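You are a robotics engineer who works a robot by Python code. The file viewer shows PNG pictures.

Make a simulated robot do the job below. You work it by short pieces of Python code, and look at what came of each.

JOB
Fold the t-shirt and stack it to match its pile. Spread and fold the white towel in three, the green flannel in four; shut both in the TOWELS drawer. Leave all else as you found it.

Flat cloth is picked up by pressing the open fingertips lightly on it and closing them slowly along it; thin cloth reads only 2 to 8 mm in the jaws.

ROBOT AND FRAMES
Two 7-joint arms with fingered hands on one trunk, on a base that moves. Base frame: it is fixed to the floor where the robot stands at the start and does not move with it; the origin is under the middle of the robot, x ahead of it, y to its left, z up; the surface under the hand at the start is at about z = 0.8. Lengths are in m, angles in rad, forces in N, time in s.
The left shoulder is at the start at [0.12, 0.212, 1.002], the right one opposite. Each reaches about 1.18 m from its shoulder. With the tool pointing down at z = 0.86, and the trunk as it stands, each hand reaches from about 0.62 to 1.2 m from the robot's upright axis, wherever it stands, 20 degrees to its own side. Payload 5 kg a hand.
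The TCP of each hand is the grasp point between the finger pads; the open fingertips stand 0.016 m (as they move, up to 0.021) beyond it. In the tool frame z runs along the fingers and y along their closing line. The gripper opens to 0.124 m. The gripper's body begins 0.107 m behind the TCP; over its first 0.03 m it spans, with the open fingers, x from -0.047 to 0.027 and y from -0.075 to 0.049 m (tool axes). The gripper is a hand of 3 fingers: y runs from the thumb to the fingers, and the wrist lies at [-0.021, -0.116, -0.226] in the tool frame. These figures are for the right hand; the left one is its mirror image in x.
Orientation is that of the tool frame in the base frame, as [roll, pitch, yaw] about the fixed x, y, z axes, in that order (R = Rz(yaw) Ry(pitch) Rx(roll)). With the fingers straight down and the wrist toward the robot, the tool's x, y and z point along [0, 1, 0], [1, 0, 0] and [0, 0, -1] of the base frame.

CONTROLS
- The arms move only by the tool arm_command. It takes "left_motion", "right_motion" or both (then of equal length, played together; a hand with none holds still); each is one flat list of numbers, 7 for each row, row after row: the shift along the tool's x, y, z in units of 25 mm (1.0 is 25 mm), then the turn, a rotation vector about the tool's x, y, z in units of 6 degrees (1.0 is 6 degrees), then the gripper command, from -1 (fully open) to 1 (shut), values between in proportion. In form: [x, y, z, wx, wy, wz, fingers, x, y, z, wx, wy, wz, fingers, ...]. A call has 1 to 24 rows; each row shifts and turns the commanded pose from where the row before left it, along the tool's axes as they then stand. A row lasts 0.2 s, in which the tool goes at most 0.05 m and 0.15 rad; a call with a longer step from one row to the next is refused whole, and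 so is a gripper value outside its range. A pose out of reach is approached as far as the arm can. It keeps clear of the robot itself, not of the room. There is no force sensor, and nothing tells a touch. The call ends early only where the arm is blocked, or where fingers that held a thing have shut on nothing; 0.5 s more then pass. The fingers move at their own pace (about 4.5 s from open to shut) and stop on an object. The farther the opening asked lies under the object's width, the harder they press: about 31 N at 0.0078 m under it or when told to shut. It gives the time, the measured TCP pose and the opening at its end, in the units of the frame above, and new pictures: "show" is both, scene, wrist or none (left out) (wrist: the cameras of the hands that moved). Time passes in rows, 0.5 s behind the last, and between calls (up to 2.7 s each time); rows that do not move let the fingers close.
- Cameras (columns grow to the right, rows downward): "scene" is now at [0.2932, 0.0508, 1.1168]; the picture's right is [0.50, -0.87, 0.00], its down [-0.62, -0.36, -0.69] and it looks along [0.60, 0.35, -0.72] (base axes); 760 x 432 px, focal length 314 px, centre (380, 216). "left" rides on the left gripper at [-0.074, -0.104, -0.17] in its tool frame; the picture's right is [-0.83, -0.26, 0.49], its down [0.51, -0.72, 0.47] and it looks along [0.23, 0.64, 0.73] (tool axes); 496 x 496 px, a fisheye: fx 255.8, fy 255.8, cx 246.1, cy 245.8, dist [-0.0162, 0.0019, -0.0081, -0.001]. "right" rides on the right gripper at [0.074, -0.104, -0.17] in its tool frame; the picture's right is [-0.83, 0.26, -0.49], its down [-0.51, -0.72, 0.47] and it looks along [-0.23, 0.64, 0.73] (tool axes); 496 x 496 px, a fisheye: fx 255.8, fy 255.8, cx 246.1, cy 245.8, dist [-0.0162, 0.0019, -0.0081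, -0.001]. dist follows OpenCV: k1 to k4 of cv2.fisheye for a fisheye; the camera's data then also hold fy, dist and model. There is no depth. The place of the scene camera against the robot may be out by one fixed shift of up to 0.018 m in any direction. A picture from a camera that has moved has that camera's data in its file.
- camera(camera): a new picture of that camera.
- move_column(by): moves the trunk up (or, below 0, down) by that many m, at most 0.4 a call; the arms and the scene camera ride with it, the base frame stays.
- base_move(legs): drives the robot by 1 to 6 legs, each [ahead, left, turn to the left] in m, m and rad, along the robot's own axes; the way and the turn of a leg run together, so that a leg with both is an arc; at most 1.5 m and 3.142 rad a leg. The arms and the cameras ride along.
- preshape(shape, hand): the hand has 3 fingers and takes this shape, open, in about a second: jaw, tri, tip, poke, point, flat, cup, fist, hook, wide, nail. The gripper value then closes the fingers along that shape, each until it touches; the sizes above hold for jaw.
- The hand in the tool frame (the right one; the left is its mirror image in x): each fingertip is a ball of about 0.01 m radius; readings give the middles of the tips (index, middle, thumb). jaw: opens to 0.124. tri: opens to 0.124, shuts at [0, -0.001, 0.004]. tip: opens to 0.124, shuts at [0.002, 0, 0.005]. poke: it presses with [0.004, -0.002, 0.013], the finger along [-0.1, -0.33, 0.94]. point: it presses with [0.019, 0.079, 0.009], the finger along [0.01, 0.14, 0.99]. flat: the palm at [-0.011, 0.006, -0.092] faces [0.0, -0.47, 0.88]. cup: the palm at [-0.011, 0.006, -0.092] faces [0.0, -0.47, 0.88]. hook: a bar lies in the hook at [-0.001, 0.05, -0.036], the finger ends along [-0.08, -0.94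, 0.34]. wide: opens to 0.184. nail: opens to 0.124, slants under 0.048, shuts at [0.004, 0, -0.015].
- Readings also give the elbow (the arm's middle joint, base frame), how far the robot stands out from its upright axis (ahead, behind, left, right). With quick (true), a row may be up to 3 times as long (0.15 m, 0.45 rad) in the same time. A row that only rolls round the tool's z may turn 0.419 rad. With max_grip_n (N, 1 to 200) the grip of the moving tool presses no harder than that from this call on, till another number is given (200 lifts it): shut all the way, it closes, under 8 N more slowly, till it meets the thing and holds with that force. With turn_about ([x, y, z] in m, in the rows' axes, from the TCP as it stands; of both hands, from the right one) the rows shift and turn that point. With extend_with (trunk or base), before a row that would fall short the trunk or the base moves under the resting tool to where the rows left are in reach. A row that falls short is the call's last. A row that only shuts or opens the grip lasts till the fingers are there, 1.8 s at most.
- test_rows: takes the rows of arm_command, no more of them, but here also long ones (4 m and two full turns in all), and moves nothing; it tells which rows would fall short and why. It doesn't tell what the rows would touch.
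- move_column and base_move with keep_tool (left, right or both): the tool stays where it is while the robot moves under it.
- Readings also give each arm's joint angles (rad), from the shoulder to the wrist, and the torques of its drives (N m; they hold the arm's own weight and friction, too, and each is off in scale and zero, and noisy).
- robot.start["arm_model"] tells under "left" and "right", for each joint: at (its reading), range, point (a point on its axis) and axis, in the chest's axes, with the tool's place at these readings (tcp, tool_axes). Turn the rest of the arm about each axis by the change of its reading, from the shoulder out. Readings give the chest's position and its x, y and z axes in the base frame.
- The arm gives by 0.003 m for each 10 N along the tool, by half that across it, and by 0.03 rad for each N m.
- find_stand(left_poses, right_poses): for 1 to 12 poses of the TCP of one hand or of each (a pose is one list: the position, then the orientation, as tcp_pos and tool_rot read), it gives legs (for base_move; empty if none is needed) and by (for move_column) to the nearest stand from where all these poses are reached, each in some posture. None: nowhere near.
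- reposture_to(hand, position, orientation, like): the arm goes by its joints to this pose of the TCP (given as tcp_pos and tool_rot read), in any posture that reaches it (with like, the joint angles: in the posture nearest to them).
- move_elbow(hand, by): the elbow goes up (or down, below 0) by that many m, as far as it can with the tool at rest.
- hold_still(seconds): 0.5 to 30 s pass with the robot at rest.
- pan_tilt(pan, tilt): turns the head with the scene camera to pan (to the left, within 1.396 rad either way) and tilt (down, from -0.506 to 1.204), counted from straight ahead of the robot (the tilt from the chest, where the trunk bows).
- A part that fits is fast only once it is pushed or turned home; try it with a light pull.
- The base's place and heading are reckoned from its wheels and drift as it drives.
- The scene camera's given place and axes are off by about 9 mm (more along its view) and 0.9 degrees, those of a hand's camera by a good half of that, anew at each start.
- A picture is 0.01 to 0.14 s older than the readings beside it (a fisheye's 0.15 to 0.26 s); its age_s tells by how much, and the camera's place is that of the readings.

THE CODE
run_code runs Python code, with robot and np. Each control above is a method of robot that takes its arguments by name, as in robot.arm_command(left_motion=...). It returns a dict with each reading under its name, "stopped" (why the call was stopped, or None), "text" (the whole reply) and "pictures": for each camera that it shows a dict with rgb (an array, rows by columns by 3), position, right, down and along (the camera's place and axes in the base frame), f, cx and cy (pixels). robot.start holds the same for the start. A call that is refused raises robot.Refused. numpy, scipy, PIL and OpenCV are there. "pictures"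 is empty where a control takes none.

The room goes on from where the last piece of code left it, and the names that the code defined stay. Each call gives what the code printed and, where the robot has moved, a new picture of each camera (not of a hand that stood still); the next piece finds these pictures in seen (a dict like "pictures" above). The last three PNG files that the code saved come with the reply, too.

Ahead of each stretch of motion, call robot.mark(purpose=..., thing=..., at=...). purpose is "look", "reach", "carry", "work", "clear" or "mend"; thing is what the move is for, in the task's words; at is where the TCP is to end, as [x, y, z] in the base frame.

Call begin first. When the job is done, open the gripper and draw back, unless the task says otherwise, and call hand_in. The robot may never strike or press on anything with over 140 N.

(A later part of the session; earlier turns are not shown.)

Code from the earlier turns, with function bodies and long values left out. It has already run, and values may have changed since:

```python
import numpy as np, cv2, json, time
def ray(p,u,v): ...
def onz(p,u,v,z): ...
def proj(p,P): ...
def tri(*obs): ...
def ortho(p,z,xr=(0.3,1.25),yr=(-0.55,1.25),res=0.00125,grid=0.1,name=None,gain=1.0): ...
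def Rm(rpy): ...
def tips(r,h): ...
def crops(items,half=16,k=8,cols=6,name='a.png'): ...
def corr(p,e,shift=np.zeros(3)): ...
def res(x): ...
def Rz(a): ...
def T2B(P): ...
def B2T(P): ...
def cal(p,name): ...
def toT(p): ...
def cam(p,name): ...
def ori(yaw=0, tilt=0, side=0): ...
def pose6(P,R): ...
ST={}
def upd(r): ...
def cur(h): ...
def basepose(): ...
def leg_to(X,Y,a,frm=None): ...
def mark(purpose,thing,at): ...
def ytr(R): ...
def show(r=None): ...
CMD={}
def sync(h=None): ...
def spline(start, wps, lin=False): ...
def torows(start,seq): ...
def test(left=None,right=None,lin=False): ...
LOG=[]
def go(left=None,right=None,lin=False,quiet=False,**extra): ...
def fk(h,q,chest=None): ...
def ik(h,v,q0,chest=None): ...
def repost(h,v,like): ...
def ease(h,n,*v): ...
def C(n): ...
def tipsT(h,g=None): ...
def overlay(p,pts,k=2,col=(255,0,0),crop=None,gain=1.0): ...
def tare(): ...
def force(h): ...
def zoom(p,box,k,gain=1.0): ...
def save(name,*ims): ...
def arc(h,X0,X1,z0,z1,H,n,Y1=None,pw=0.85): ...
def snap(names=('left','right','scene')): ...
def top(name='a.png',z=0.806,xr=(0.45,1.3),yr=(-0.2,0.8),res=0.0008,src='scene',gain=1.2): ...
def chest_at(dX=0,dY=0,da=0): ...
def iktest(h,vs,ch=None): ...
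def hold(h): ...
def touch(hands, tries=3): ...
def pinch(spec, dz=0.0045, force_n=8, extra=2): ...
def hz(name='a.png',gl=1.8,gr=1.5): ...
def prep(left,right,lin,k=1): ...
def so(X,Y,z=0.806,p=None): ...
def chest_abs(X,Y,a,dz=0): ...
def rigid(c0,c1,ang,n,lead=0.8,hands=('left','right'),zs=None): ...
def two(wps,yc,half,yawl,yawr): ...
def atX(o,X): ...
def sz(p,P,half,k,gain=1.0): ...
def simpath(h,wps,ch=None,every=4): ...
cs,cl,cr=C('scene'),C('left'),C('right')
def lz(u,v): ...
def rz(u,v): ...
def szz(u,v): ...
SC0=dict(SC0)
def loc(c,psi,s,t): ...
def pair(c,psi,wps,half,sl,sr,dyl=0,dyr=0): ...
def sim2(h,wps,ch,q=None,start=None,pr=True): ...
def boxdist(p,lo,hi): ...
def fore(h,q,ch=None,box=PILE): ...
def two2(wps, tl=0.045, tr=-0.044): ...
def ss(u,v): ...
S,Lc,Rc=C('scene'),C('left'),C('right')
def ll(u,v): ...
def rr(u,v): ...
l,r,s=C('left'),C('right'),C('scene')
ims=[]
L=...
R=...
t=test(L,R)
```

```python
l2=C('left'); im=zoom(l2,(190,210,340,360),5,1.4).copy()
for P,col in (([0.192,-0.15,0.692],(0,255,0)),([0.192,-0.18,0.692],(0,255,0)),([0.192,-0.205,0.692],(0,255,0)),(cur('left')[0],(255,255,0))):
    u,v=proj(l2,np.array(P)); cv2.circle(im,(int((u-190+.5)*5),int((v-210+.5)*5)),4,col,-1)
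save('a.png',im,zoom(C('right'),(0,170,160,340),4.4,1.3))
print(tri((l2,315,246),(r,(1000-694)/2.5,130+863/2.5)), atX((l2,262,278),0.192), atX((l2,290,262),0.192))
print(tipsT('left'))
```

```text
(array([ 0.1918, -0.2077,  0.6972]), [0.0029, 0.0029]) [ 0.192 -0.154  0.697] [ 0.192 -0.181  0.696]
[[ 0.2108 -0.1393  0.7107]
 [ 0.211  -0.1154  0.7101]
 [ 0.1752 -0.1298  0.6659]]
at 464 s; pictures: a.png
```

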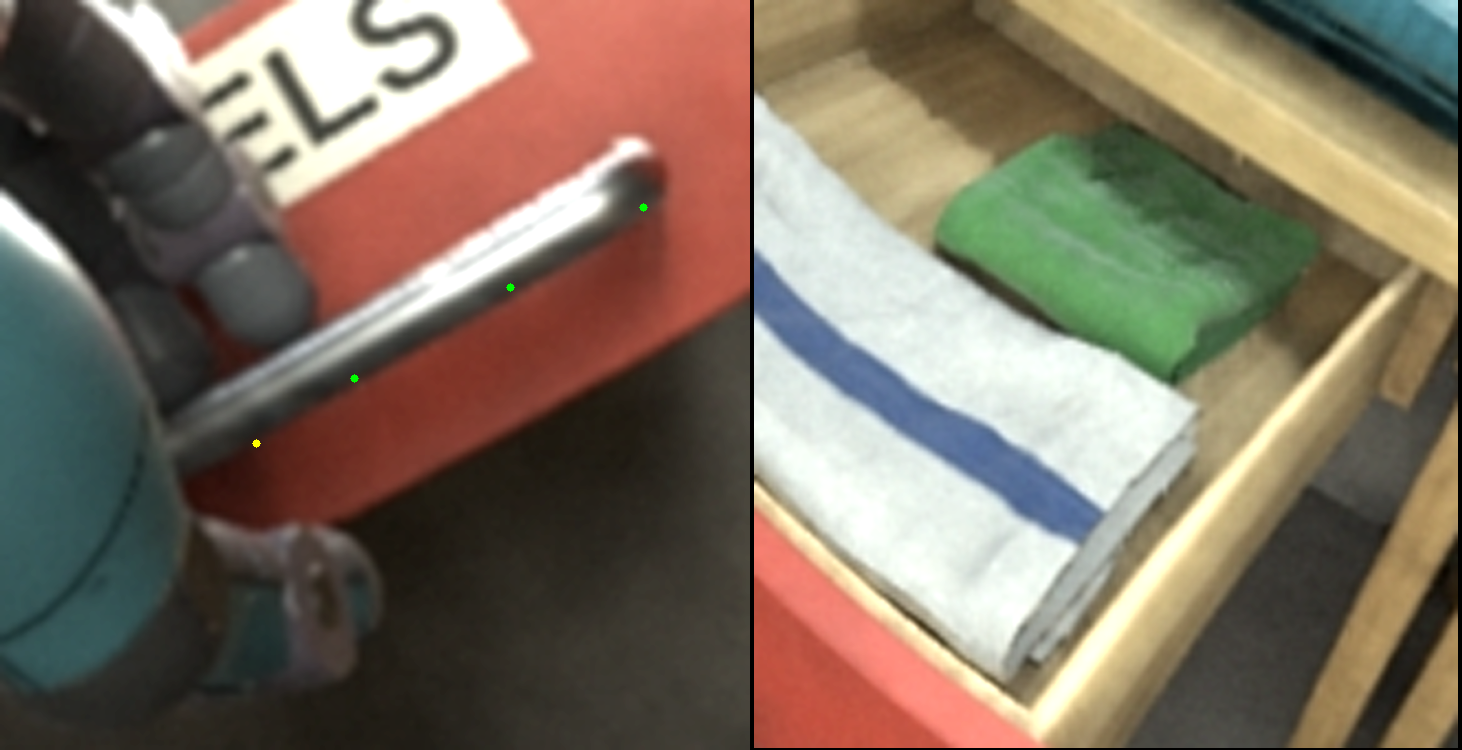

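```python
mark('work','TOWELS drawer',[0.472,-0.131,0.693])
go(left=[(2,0.191,-0.131,0.693,-1,53,0,0.0),(5,0.191,-0.131,0.693,-1,53,0,0.0)],max_grip_n=30)
tare()
P=ease('left',22,0.472)
t=test(P)
if 'short' not in t and 0.004<ST['left_finger_gap']<0.02:
    go(P)
    print('force',force('left'))
    snap()
    save('a.png', zoom(C('scene'),(250,90,500,260),4), zoom(C('left'),(120,100,480,420),2.1,1.3))
```

```text
left [ 0.1936 -0.13    0.6896] err [ 2.6  1.  -3.4] [-1.1 52.7  0.4] gap 0.0078 q [1.025, 0.719, -1.672, 2.026, -1.114, -1.499, 1.838] tq [20.21, 6.82, 7.46, 15.82, -3.41, -0.78, 0.53]
left max step [0.016 0.   ] 22
every row is in reach
left fingertips at the last pose, as now bent (base frame): [[0.496, -0.091, 0.702], [0.494, -0.067, 0.702], [0.481, -0.085, 0.686]]
left [ 0.4699 -0.13    0.6862] err [-2.1  1.  -6.8] [-0.8 52.8 -0.1] gap 0.0027 q [1.276, 0.552, -1.529, 1.539, -0.885, -1.126, 1.986] tq [48.19, 3.51, 21.03, 10.56, -4.01, -2.24, 0.61]
force [-39.5491   4.3425  -3.5696]
at 473 s; pictures: scene, left, a.png
```

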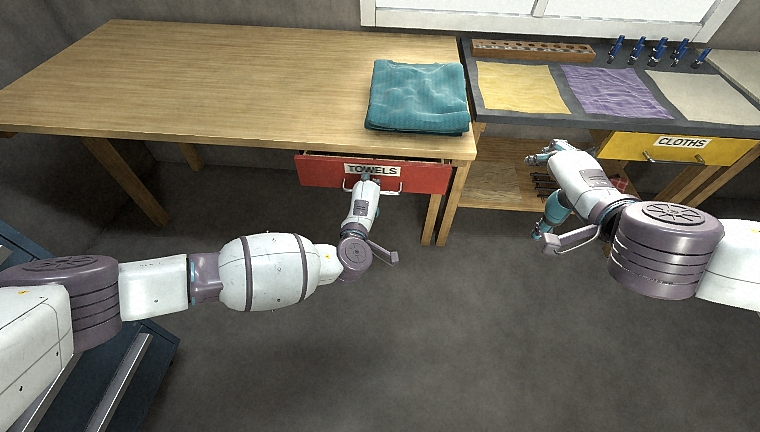

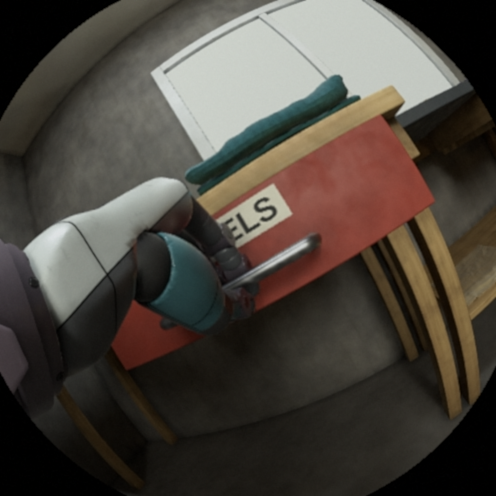

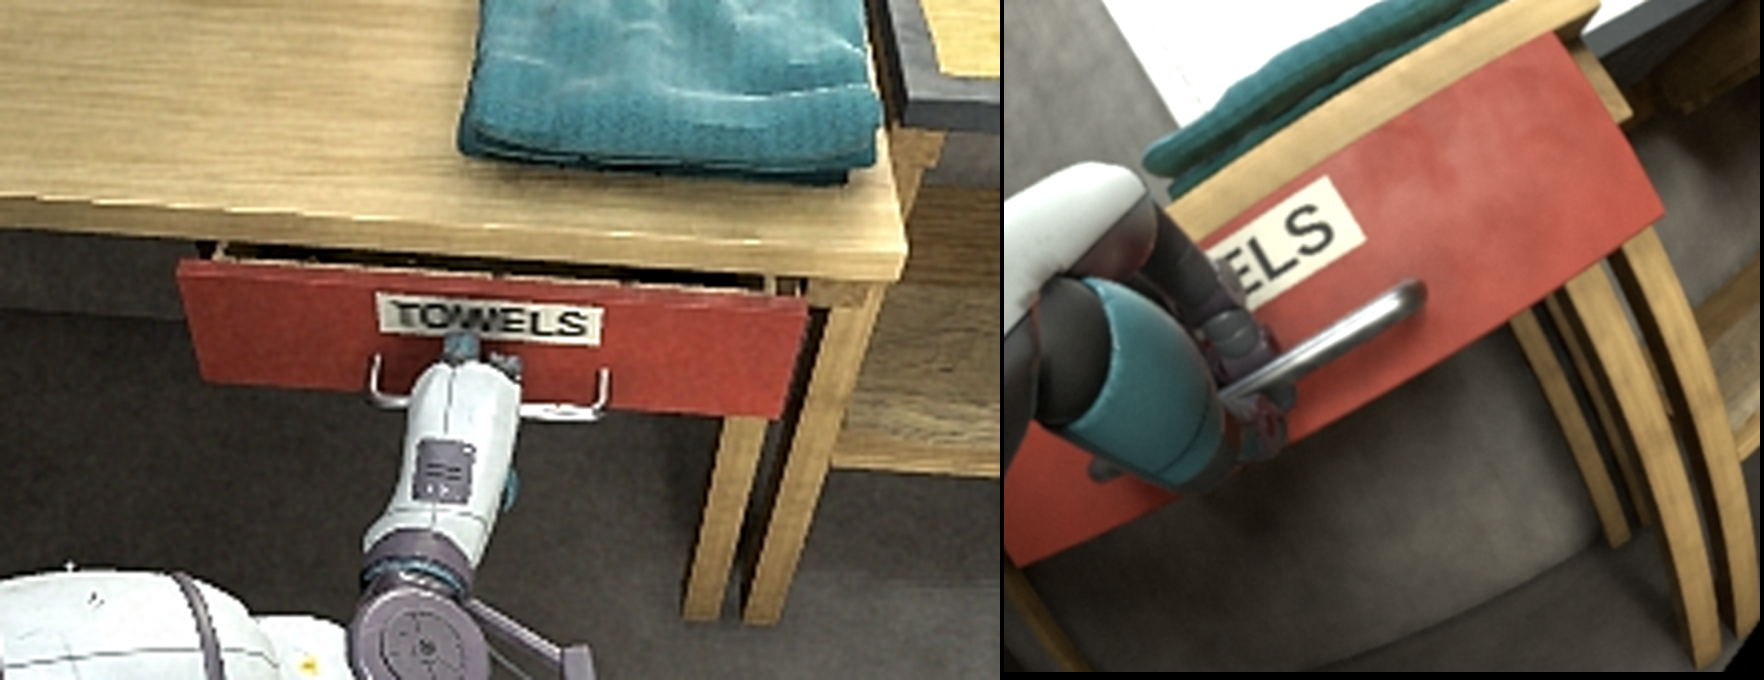

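```python
l3,s3,r3=C('left'),C('scene'),C('right')
print('corner R',tri((l3,120+(1412-1004)/2.1,100+298/2.1),(s3,250+602/4,90+411/4)))
print('before',tri((l2,315,246),(s,250+585/4,130+610/4)))
# front's top corners in the scene picture, now and fully open
for nm,c,a,b in (('open',s,(250+60/4,130+443/4),(250+843/4,130+502/4)),('now',s3,(250+179/4,90+266/4),(250+807/4,90+305/4))):
    print(nm,onz(c,*a,0.751).round(4),onz(c,*b,0.751).round(4))
print('bar',onz(s,250+540/4,130+607/4,0.692),onz(s3,250+560/4,90+412/4,0.692))
save('a.png',zoom(r3,(60,130,260,300),5,1.4))
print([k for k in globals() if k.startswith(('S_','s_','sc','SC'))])
```

```text
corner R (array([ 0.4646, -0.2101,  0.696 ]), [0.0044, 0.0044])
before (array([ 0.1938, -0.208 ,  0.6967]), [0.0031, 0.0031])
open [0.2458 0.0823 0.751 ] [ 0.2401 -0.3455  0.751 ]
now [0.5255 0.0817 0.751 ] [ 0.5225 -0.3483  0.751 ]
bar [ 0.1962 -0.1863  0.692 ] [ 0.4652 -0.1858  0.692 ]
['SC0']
at 473 s; pictures: a.png
```

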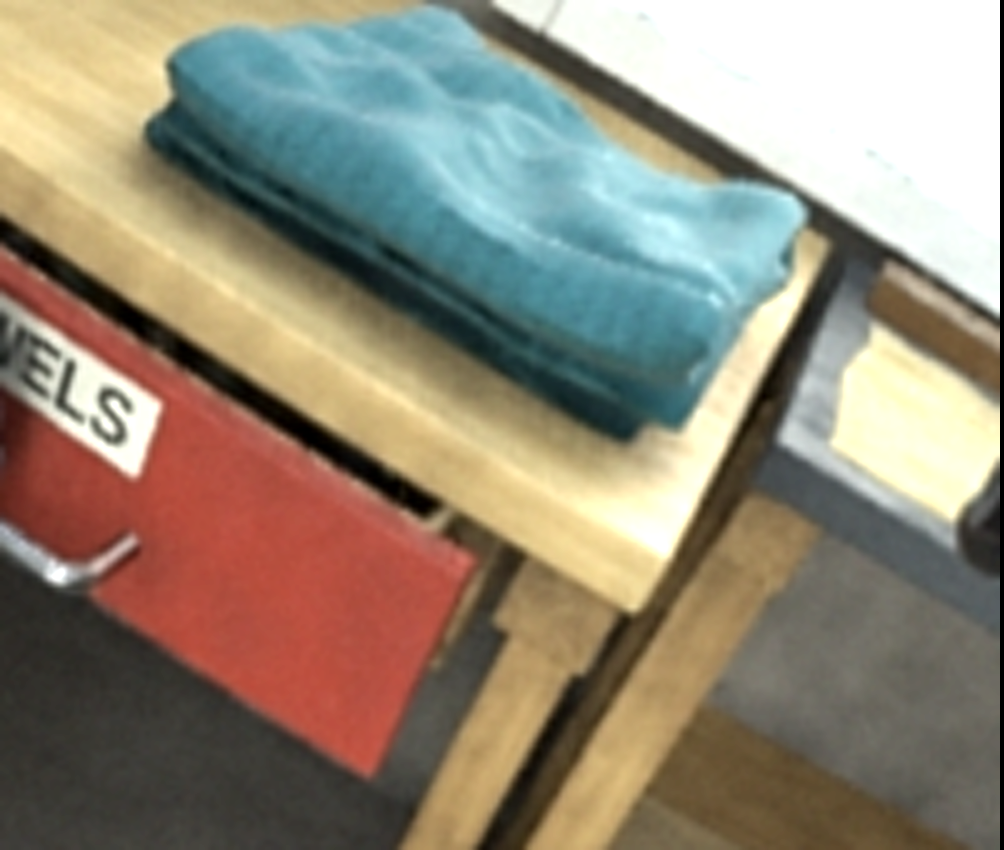

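```python
mark('work','TOWELS drawer',[0.504,-0.131,0.689])
tare()
go(ease('left',7,0.504,-0.131,0.689))
print('extra force',force('left'))
snap()
s4=C('scene')
save('a.png', zoom(s4,(250,90,500,260),4), zoom(C('left'),(120,100,480,420),2.1,1.3))
save('b.png',zoom(C('right'),(60,130,260,300),5,1.4))
```

```text
left [ 0.5018 -0.13    0.6841] err [-2.2  1.  -4.9] [-0.9 53.1  0. ] gap 0.0027 q [1.3, 0.515, -1.522, 1.45, -0.885, -1.077, 2.019] tq [48.23, 3.86, 19.83, 8.0, -3.06, -2.17, 0.48]
extra force [-5.2058 -0.268   4.4741]
at 475 s; pictures: scene, left, a.png, b.png
```

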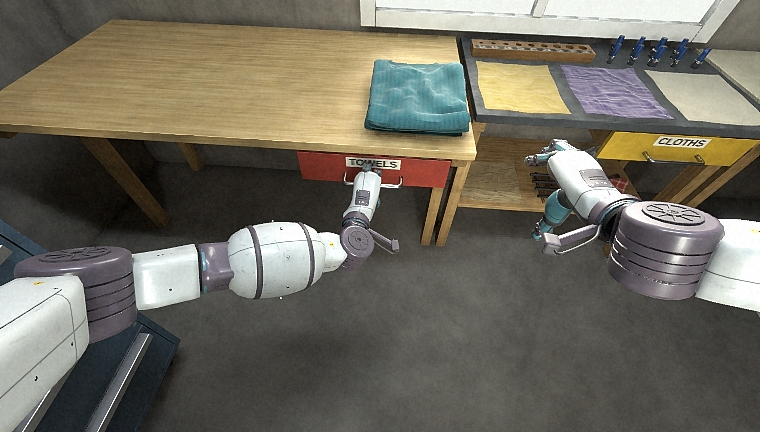

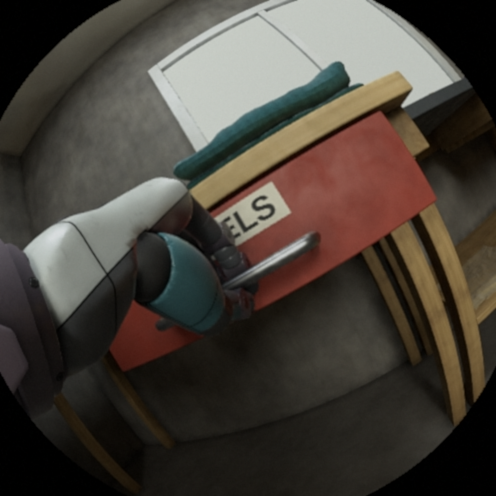

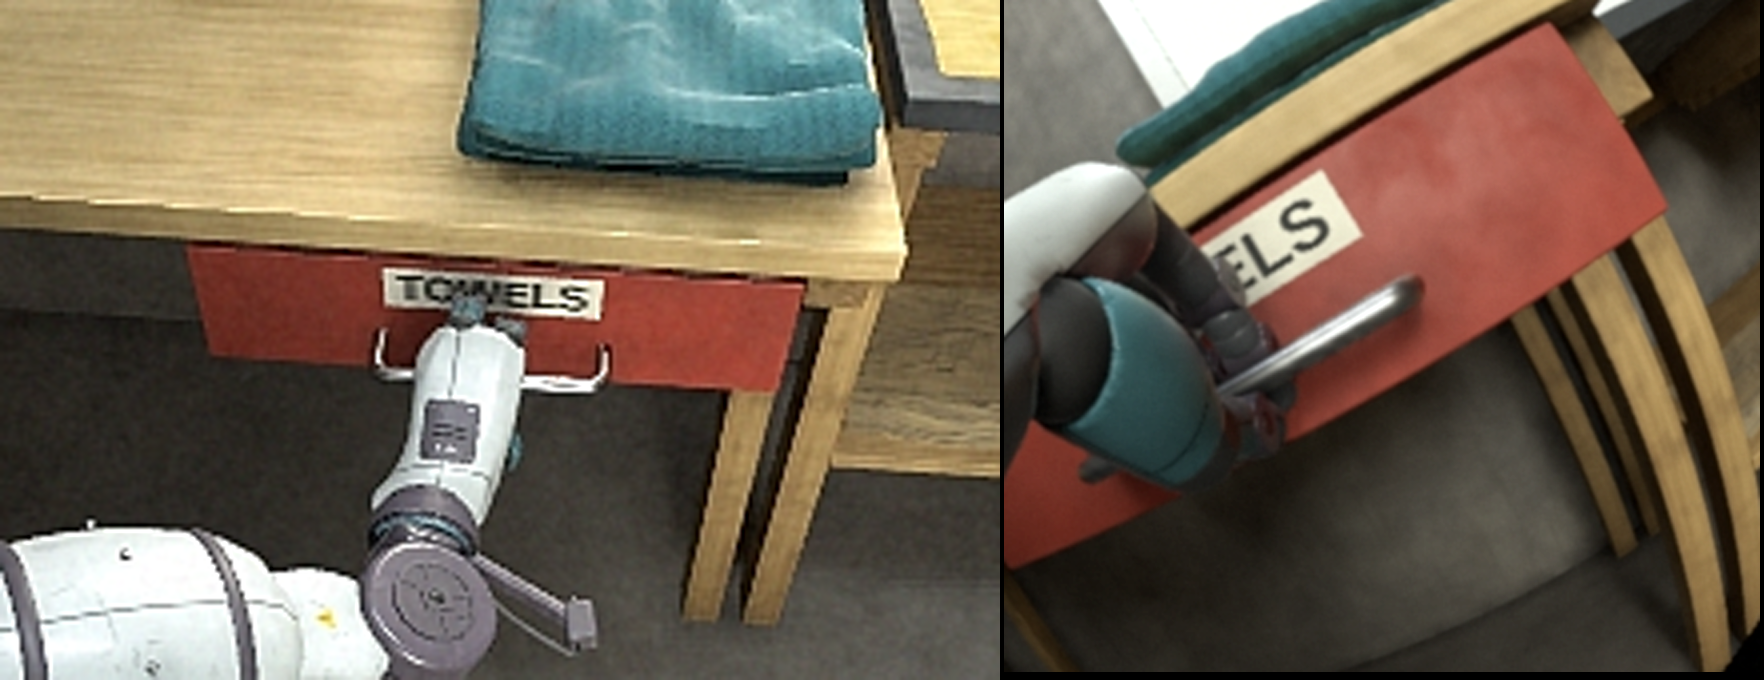

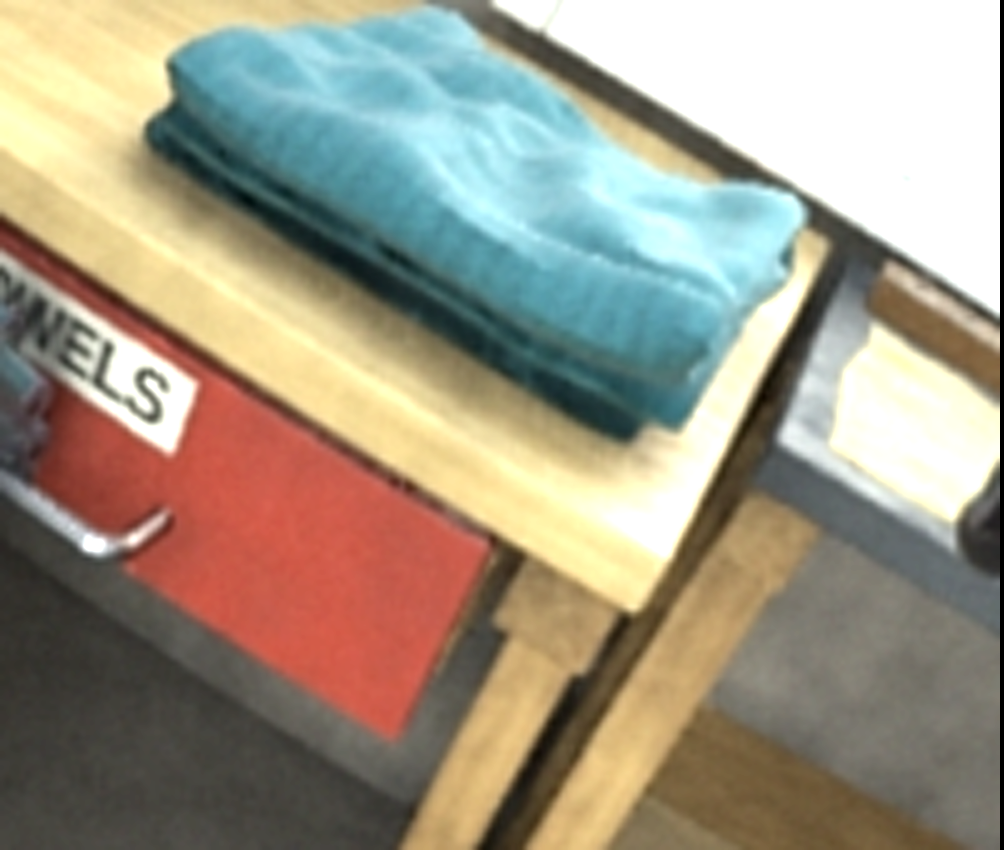

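```python
l4,r4=C('left'),C('right')
print('corner R',tri((l4,120+(1410-1004)/2.1,100+293/2.1),(s4,250+602/4,90+383/4)))
for nm,c,a,b in (('open',s,(250+105/4,130+542/4),(250+806/4,130+595/4)),('prev',s3,(250+202/4,90+381/4),(250+781/4,90+418/4)),('now',s4,(250+211/4,90+354/4),(250+777/4,90+391/4))):
    print(nm,onz(c,*a,0.655).round(4),onz(c,*b,0.655).round(4))
print('right cam low corner', onz(r3,60+372/5,130+778/5,0.655), onz(r4,60+398/5,130+741/5,0.655))
print('bar',onz(s4,250+560/4,90+385/4,0.692))
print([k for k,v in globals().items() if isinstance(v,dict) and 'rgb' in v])
for i,e in enumerate(LOG):
    p=e.get('left_tcp_pos')
    if p is not None and 0.67<p[2]<0.705 and abs(B2T(p)[1]+0.132)<0.02: print(i,e.get('time'),B2T(p).round(4),e.get('left_finger_gap'))
```

```text
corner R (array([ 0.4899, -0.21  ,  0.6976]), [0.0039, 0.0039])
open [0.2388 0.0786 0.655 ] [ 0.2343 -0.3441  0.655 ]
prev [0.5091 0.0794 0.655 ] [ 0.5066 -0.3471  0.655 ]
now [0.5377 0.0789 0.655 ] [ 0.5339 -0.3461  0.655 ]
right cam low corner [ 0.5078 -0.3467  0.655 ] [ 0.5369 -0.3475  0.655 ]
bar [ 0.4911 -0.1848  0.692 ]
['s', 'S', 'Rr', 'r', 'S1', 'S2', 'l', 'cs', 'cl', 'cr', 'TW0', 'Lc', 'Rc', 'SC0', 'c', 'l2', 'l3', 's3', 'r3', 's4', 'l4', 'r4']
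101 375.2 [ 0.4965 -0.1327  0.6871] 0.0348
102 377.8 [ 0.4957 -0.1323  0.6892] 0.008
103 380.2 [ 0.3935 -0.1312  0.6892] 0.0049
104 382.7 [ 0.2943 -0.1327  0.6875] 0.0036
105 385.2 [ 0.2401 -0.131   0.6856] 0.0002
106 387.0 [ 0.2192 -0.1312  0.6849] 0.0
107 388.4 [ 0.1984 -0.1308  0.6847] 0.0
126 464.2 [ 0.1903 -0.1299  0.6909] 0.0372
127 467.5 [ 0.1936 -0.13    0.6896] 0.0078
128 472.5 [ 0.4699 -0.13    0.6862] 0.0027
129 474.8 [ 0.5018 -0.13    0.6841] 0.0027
at 475 s; pictures: none, as the robot has not moved
```

```python
mark('work','TOWELS drawer',[0.509,-0.131,0.688])
tare()
go(ease('left',3,0.509,-0.131,0.688))
print('extra force',force('left'))
snap()
r5,s5=C('right'),C('scene')
save('a.png',zoom(r4,(70,220,180,290),7,1.2),zoom(r5,(70,220,180,290),7,1.2))
def shift(a,b,box):
    A=cv2.cvtColor(zoom(a,box,4),cv2.COLOR_RGB2GRAY).astype(np.float32);B=cv2.cvtColor(zoom(b,box,4),cv2.COLOR_RGB2GRAY).astype(np.float32)
    W=np.eye(2,3,dtype=np.float32); cc,W=cv2.findTransformECC(A,B,W,cv2.MOTION_TRANSLATION); return W[:,2]/4,cc
print('px shift of handle/label',shift(r4,r5,(72,200,104,246)),'low corner',shift(r4,r5,(120,262,146,284)))
```

```text
left [ 0.5074 -0.1303  0.6841] err [-1.6  0.7 -3.9] [-0.9 53.1 -0.1] gap 0.0053 q [1.302, 0.508, -1.518, 1.436, -0.887, -1.068, 2.023] tq [47.61, 3.35, 18.62, 8.19, -2.89, -1.98, 0.4]
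extra force [0.6763 0.4016 0.8251]
px shift of handle/label (array([ 1.0708, -0.677 ], dtype=float32), 0.9890630188776791) low corner (array([0.3121, 0.3028], dtype=float32), 0.958841972564166)
at 477 s; pictures: scene, left, a.png
```

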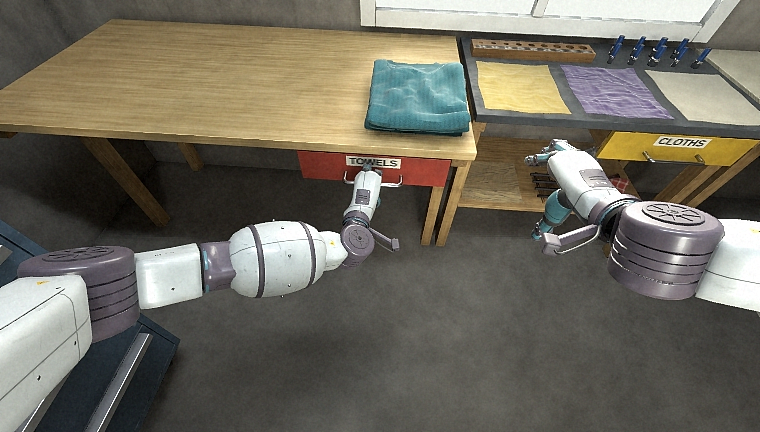

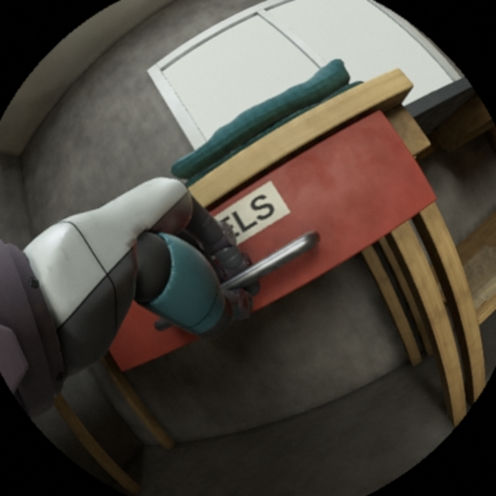

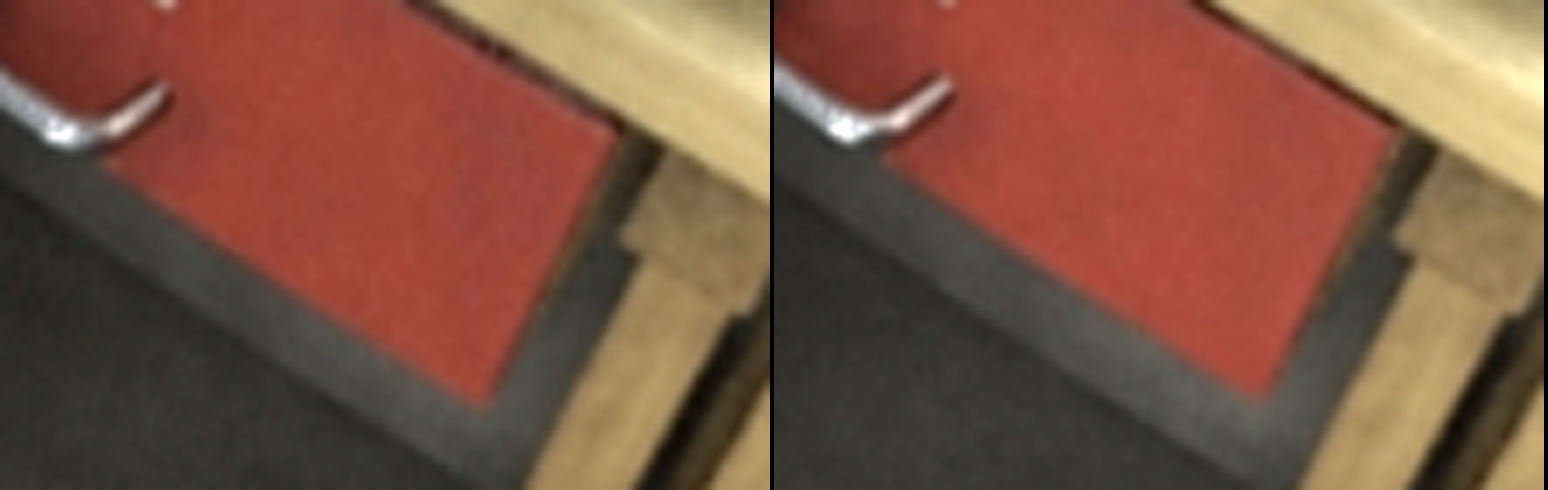

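```python
for k in ['S','Rr','S1','S2','cs','cl','cr','TW0','Lc','Rc','SC0']:
    c=globals()[k]; u,v=proj(c,np.array([0.537,-0.346,0.655])); print(k,B2T(c['position']).round(3),c['rgb'].shape,round(u),round(v))
print('now',B2T(s5['position']).round(3))
P=np.array([0.537,-0.3,0.70])
ims=[sz(c,P,55,5,1.2) for c in (SC0,cs,s5) if 0<proj(c,P)[0]<760 and 0<proj(c,P)[1]<432]
save('a.png',*ims)
```

```text
S [-0.143 -0.17   1.33 ] (432, 760, 3) 444 187
Rr [ 0.545 -0.18   1.119] (496, 496, 3) 219 436
S1 [ 0.302 -0.067  1.128] (432, 760, 3) 500 303
S2 [0.266 0.317 1.334] (432, 760, 3) 678 321
cs [0.314 0.347 1.33 ] (432, 760, 3) 930 658
cl [0.525 0.726 1.075] (496, 496, 3) 2573 -817
cr [0.6   0.452 1.07 ] (496, 496, 3) -963 2500
TW0 [0.314 0.347 1.33 ] (432, 760, 3) 930 657
Lc [ 0.197 -0.108  1.165] (496, 496, 3) 406 212
Rc [ 0.193 -0.178  1.164] (496, 496, 3) 234 311
SC0 [ 0.325 -0.068  1.349] (432, 760, 3) 508 400
now [-0.142 -0.17   1.33 ]
box (437, 339, 547, 432) k 5
box (376, 120, 486, 230) k 5
at 477 s; pictures: a.png
```

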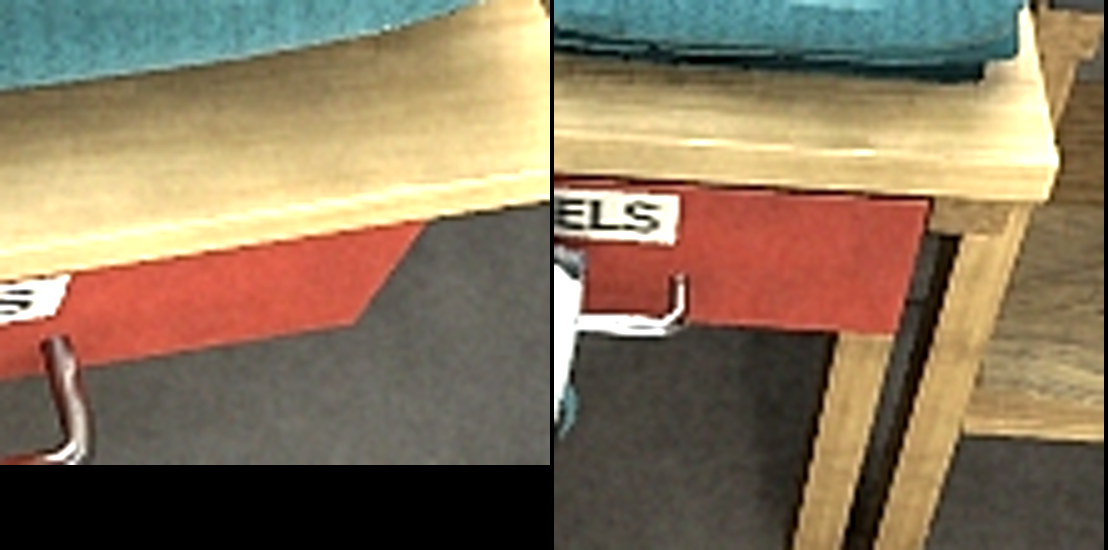

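```python
save('a.png',zoom(S,(280,130,490,220),6,1.2))
save('b.png',zoom(s5,(280,130,490,220),6,1.2))
save('c.png',Lc['rgb'],Rc['rgb'])
print(onz(SC0,437+354/5,339+324/5,0.655), onz(s5,376+(892-554)/5,120+333/5,0.655))
print('table edge', onz(SC0,437+400/5,339+224/5,0.776), onz(s5,376+(900-554)/5,120+195/5,0.776))
```

```text
[ 0.5301 -0.3425  0.655 ] [ 0.5382 -0.3443  0.655 ]
table edge [ 0.5229 -0.3199  0.776 ] [ 0.5213 -0.3261  0.776 ]
at 477 s; pictures: a.png, b.png, c.png
```

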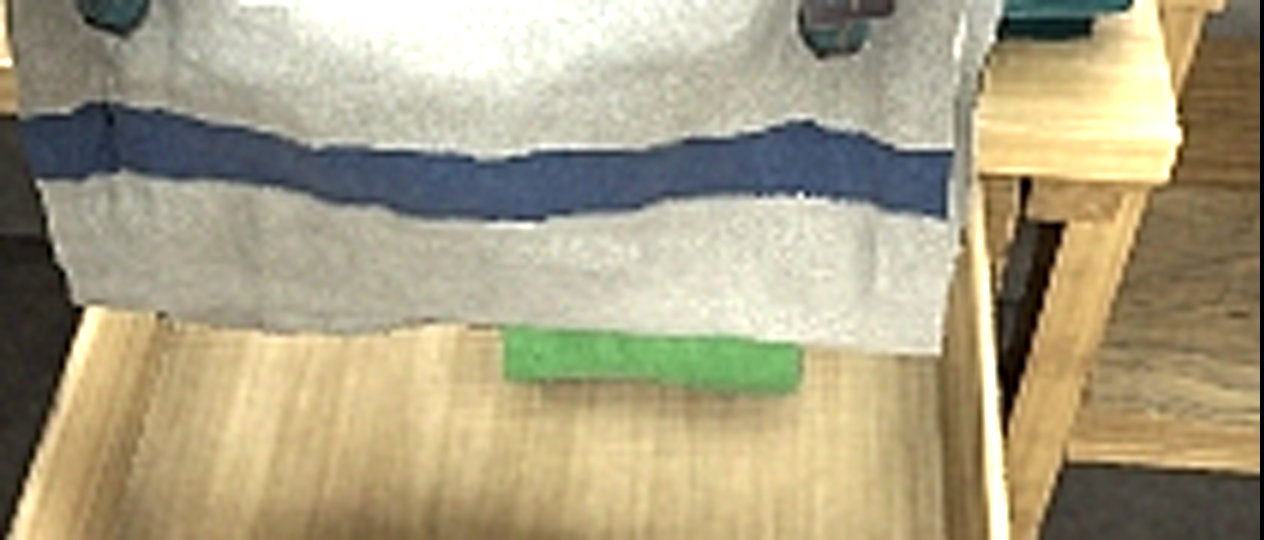

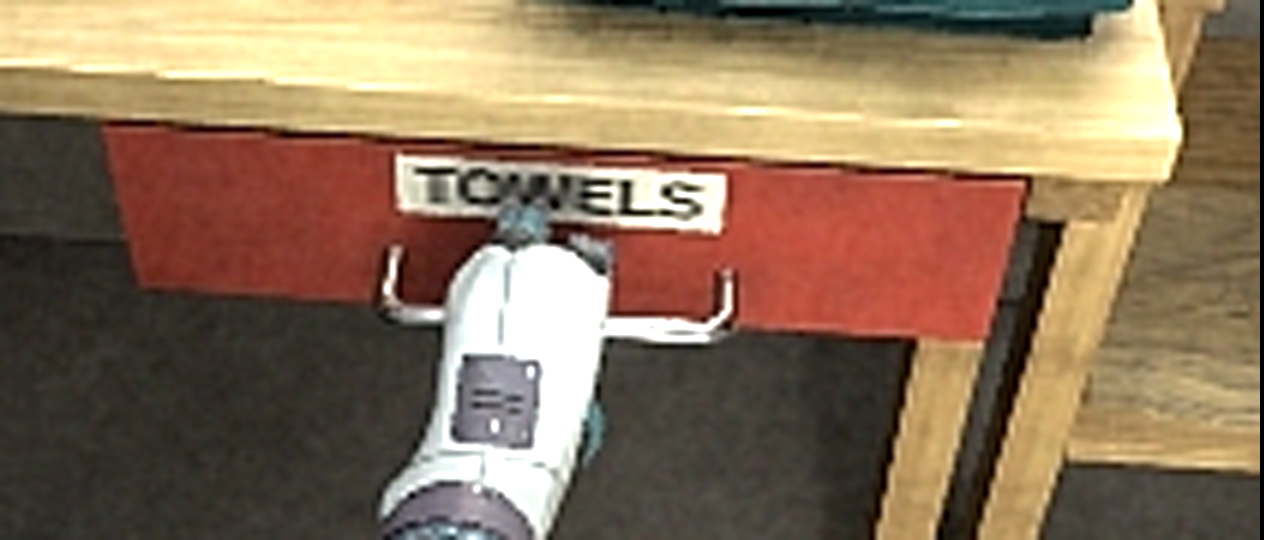

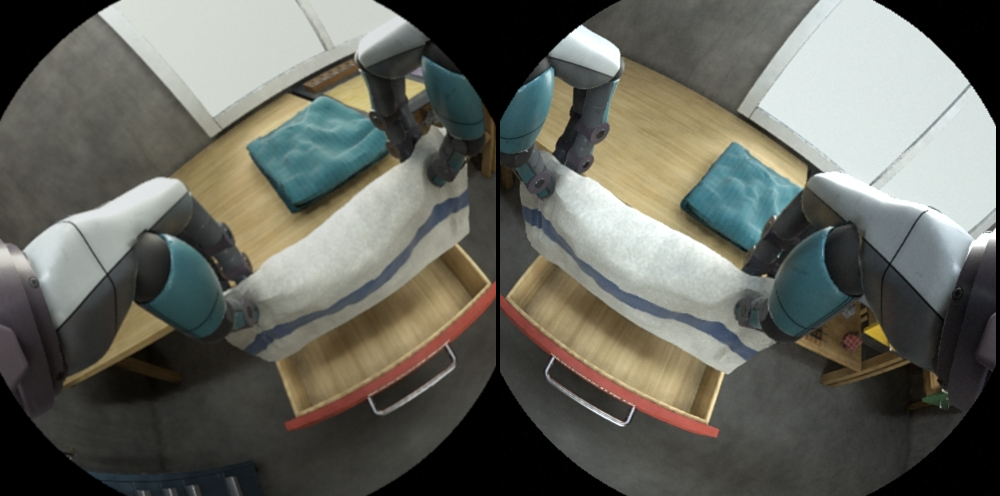

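```python
mark('clear','TOWELS drawer',[0.31,0.06,0.87])
A=[(5,0.503,-0.131,0.687,-1,53,0,0.036),(1,0.502,-0.131,0.688,-1,53,0,0.036),(5,0.455,-0.131,0.723,-1,53,0,0.04)]
B=[(5,0.38,-0.07,0.79,0,45,0,0.07),(6,0.32,0.04,0.86,0,34,0,0.10),(5,0.31,0.06,0.87,0,32,0,0.124)]
Q=np.vstack([spline(CMD['left'],A+B)])
print(Q[:13].round(4))
sim2('left',A+B,None)
t=test(A+B)
```

```text
[[ 0.5077 -0.131   0.6875 -1.     53.      0.      0.0122]
 [ 0.5064 -0.131   0.6872 -1.     53.      0.      0.0222]
 [ 0.5052 -0.131   0.6871 -1.     53.      0.      0.0297]
 [ 0.5041 -0.131   0.687  -1.     53.      0.      0.0344]
 [ 0.503  -0.131   0.687  -1.     53.      0.      0.036 ]
 [ 0.502  -0.131   0.688  -1.     53.      0.      0.036 ]
 [ 0.498  -0.131   0.6911 -1.     53.      0.      0.0362]
 [ 0.4899 -0.131   0.697  -1.     53.      0.      0.0367]
 [ 0.4791 -0.131   0.7048 -1.     53.      0.      0.0376]
 [ 0.467  -0.131   0.7137 -1.     53.      0.      0.0387]
 [ 0.455  -0.131   0.723  -1.     53.      0.      0.04  ]
 [ 0.4417 -0.127   0.7339 -0.896  52.4408  0.      0.0431]
 [ 0.4261 -0.1165  0.7472 -0.648  51.0025  0.      0.049 ]]
l [ 0.5  -0.13  0.69 -1.   53.    0.  ] [ 1.3   0.52 -1.52  1.46 -0.88 -1.07  2.01] m 0.92 elb [0.03 0.23 0.92] wr [ 0.25 -0.11  0.73] cam [ 0.3  -0.2   0.71]
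l [ 0.5  -0.13  0.69 -1.   53.    0.  ] [ 1.3   0.52 -1.52  1.46 -0.88 -1.07  2.01] m 0.92 elb [0.03 0.23 0.92] wr [ 0.25 -0.11  0.73] cam [ 0.3  -0.2   0.71]
l [ 0.46 -0.13  0.72 -1.   53.    0.  ] [ 1.29  0.59 -1.52  1.65 -0.84 -1.16  1.91] m 0.85 elb [0.01 0.26 0.92] wr [ 0.21 -0.11  0.77] cam [ 0.26 -0.2   0.74]
l [ 0.38 -0.07  0.79  0.   45.    0.  ] [ 1.32  0.82 -1.49  2.02 -0.6  -1.22  1.73] m 0.5 elb [-0.03  0.35  0.98] wr [ 0.14 -0.05  0.87] cam [ 0.19 -0.14  0.84]
l [ 0.32  0.04  0.86  0.   34.    0.  ] [ 1.41  1.15 -1.45  2.28 -0.24 -1.13  1.62] m 0.23 elb [-0.1   0.44  1.08] wr [0.1  0.06 0.98] cam [ 0.14 -0.03  0.94]
l [ 0.31  0.06  0.87  0.   32.    0.  ] [ 1.44  1.21 -1.44  2.31 -0.17 -1.09  1.6 ] m 0.2 elb [-0.12  0.46  1.1 ] wr [0.09 0.08 1.  ] cam [ 0.13 -0.01  0.96]
worst 0.0
left max step [0.029 0.039] 27
every row is in reach
left fingertips at the last pose, as now bent (base frame): [[0.311, 0.081, 0.871], [0.309, 0.106, 0.871], [0.301, 0.092, 0.868]]
at 477 s; pictures: scene
```

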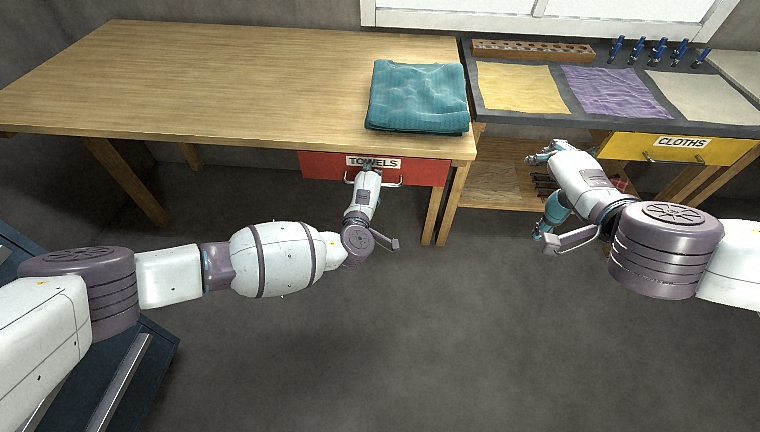

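```python
W=[(4,0.508,-0.131,0.686,-1,53,0,0.034),(2,0.504,-0.131,0.687,-1,53,0,0.036),(5,0.455,-0.131,0.723,-1,53,0,0.045),(4,0.38,-0.07,0.79,0,45,0,0.075),(5,0.325,0.03,0.855,0,35,0,0.11),(4,0.31,0.06,0.87,0,32,0,0.124)]
t=test(W)
if 'short' not in t:
    mark('clear','TOWELS drawer',[0.31,0.06,0.87])
    go(W)
    snap()
    r6,s6=C('right'),C('scene')
    print('px shift of front',shift(r5,r6,(84,204,104,246)), shift(s5,s6,(390,170,408,192)))
    save('a.png',zoom(r5,(70,220,180,290),7,1.2),zoom(r6,(70,220,180,290),7,1.2))
    save('b.png',zoom(s6,(270,40,500,210),5,1.1))
```

```text
left max step [0.034 0.046] 24
every row is in reach
left fingertips at the last pose, as now bent (base frame): [[0.311, 0.08, 0.871], [0.31, 0.107, 0.872], [0.302, 0.091, 0.868]]
left [0.3104 0.0604 0.8701] err [0.4 0.4 0.1] [ 0.  32.4 -0.2] gap 0.1148 q [1.412, 1.211, -1.424, 2.311, -0.185, -1.086, 1.604] tq [23.37, 12.78, 13.36, 6.34, -1.69, -0.05, 0.33]
px shift of front (array([ 0.2538, -0.0965], dtype=float32), 0.9888888335684275) (array([ 0.0035, -0.0349], dtype=float32), 0.9887225579676916)
at 486 s; pictures: scene, left, a.png, b.png
```

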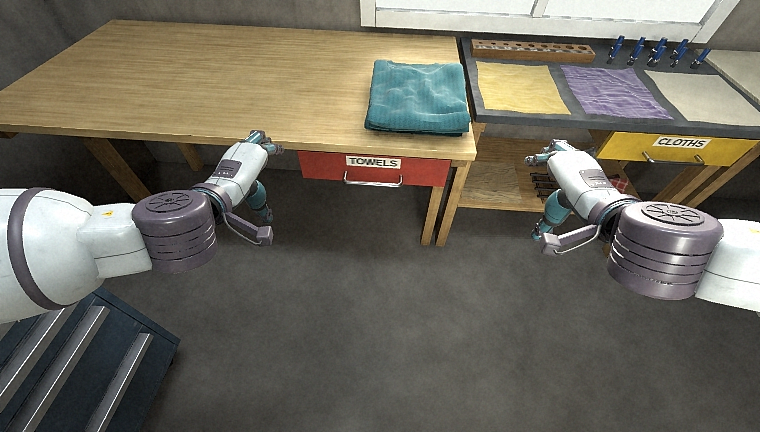

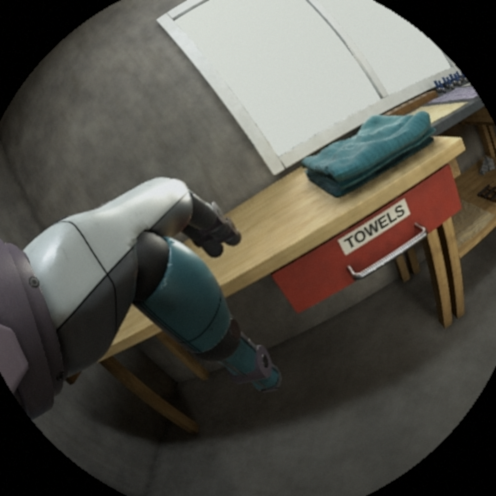

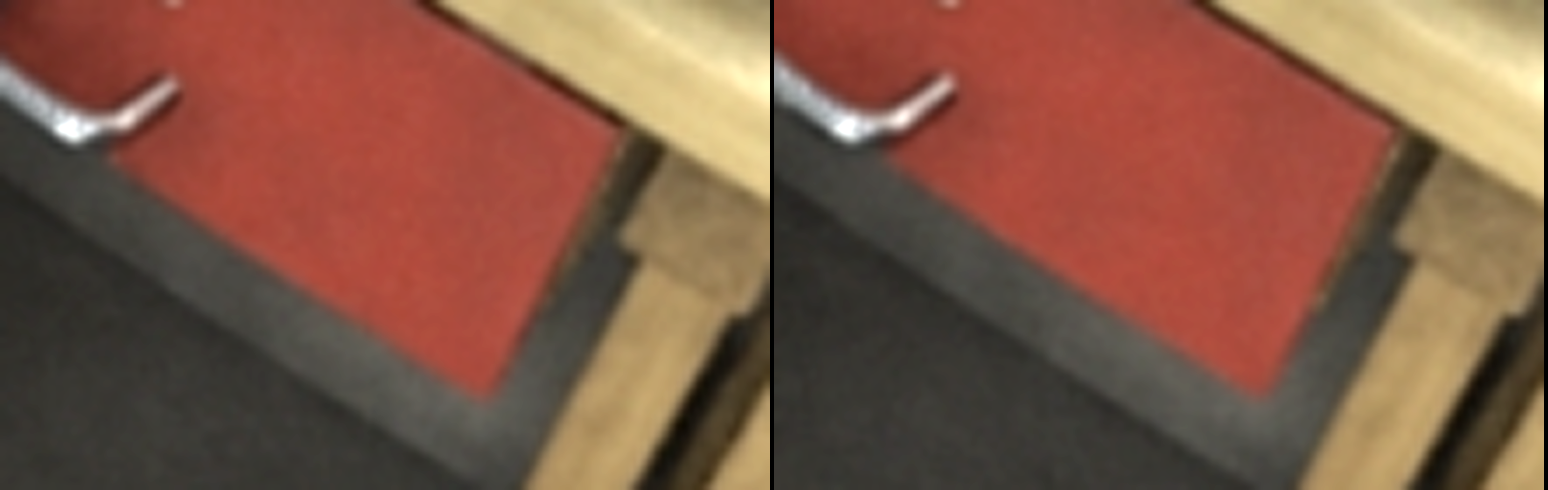

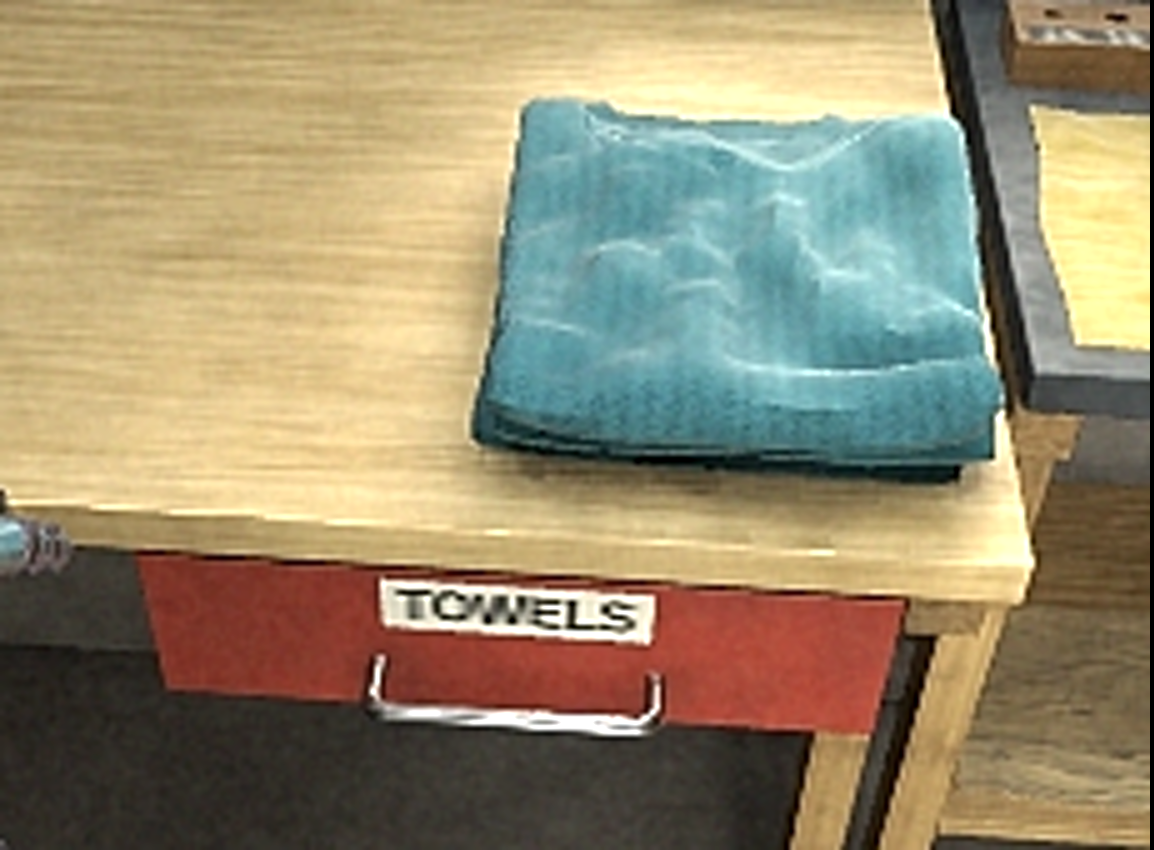

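Request:
hand_in()

```text
Handed in.
```

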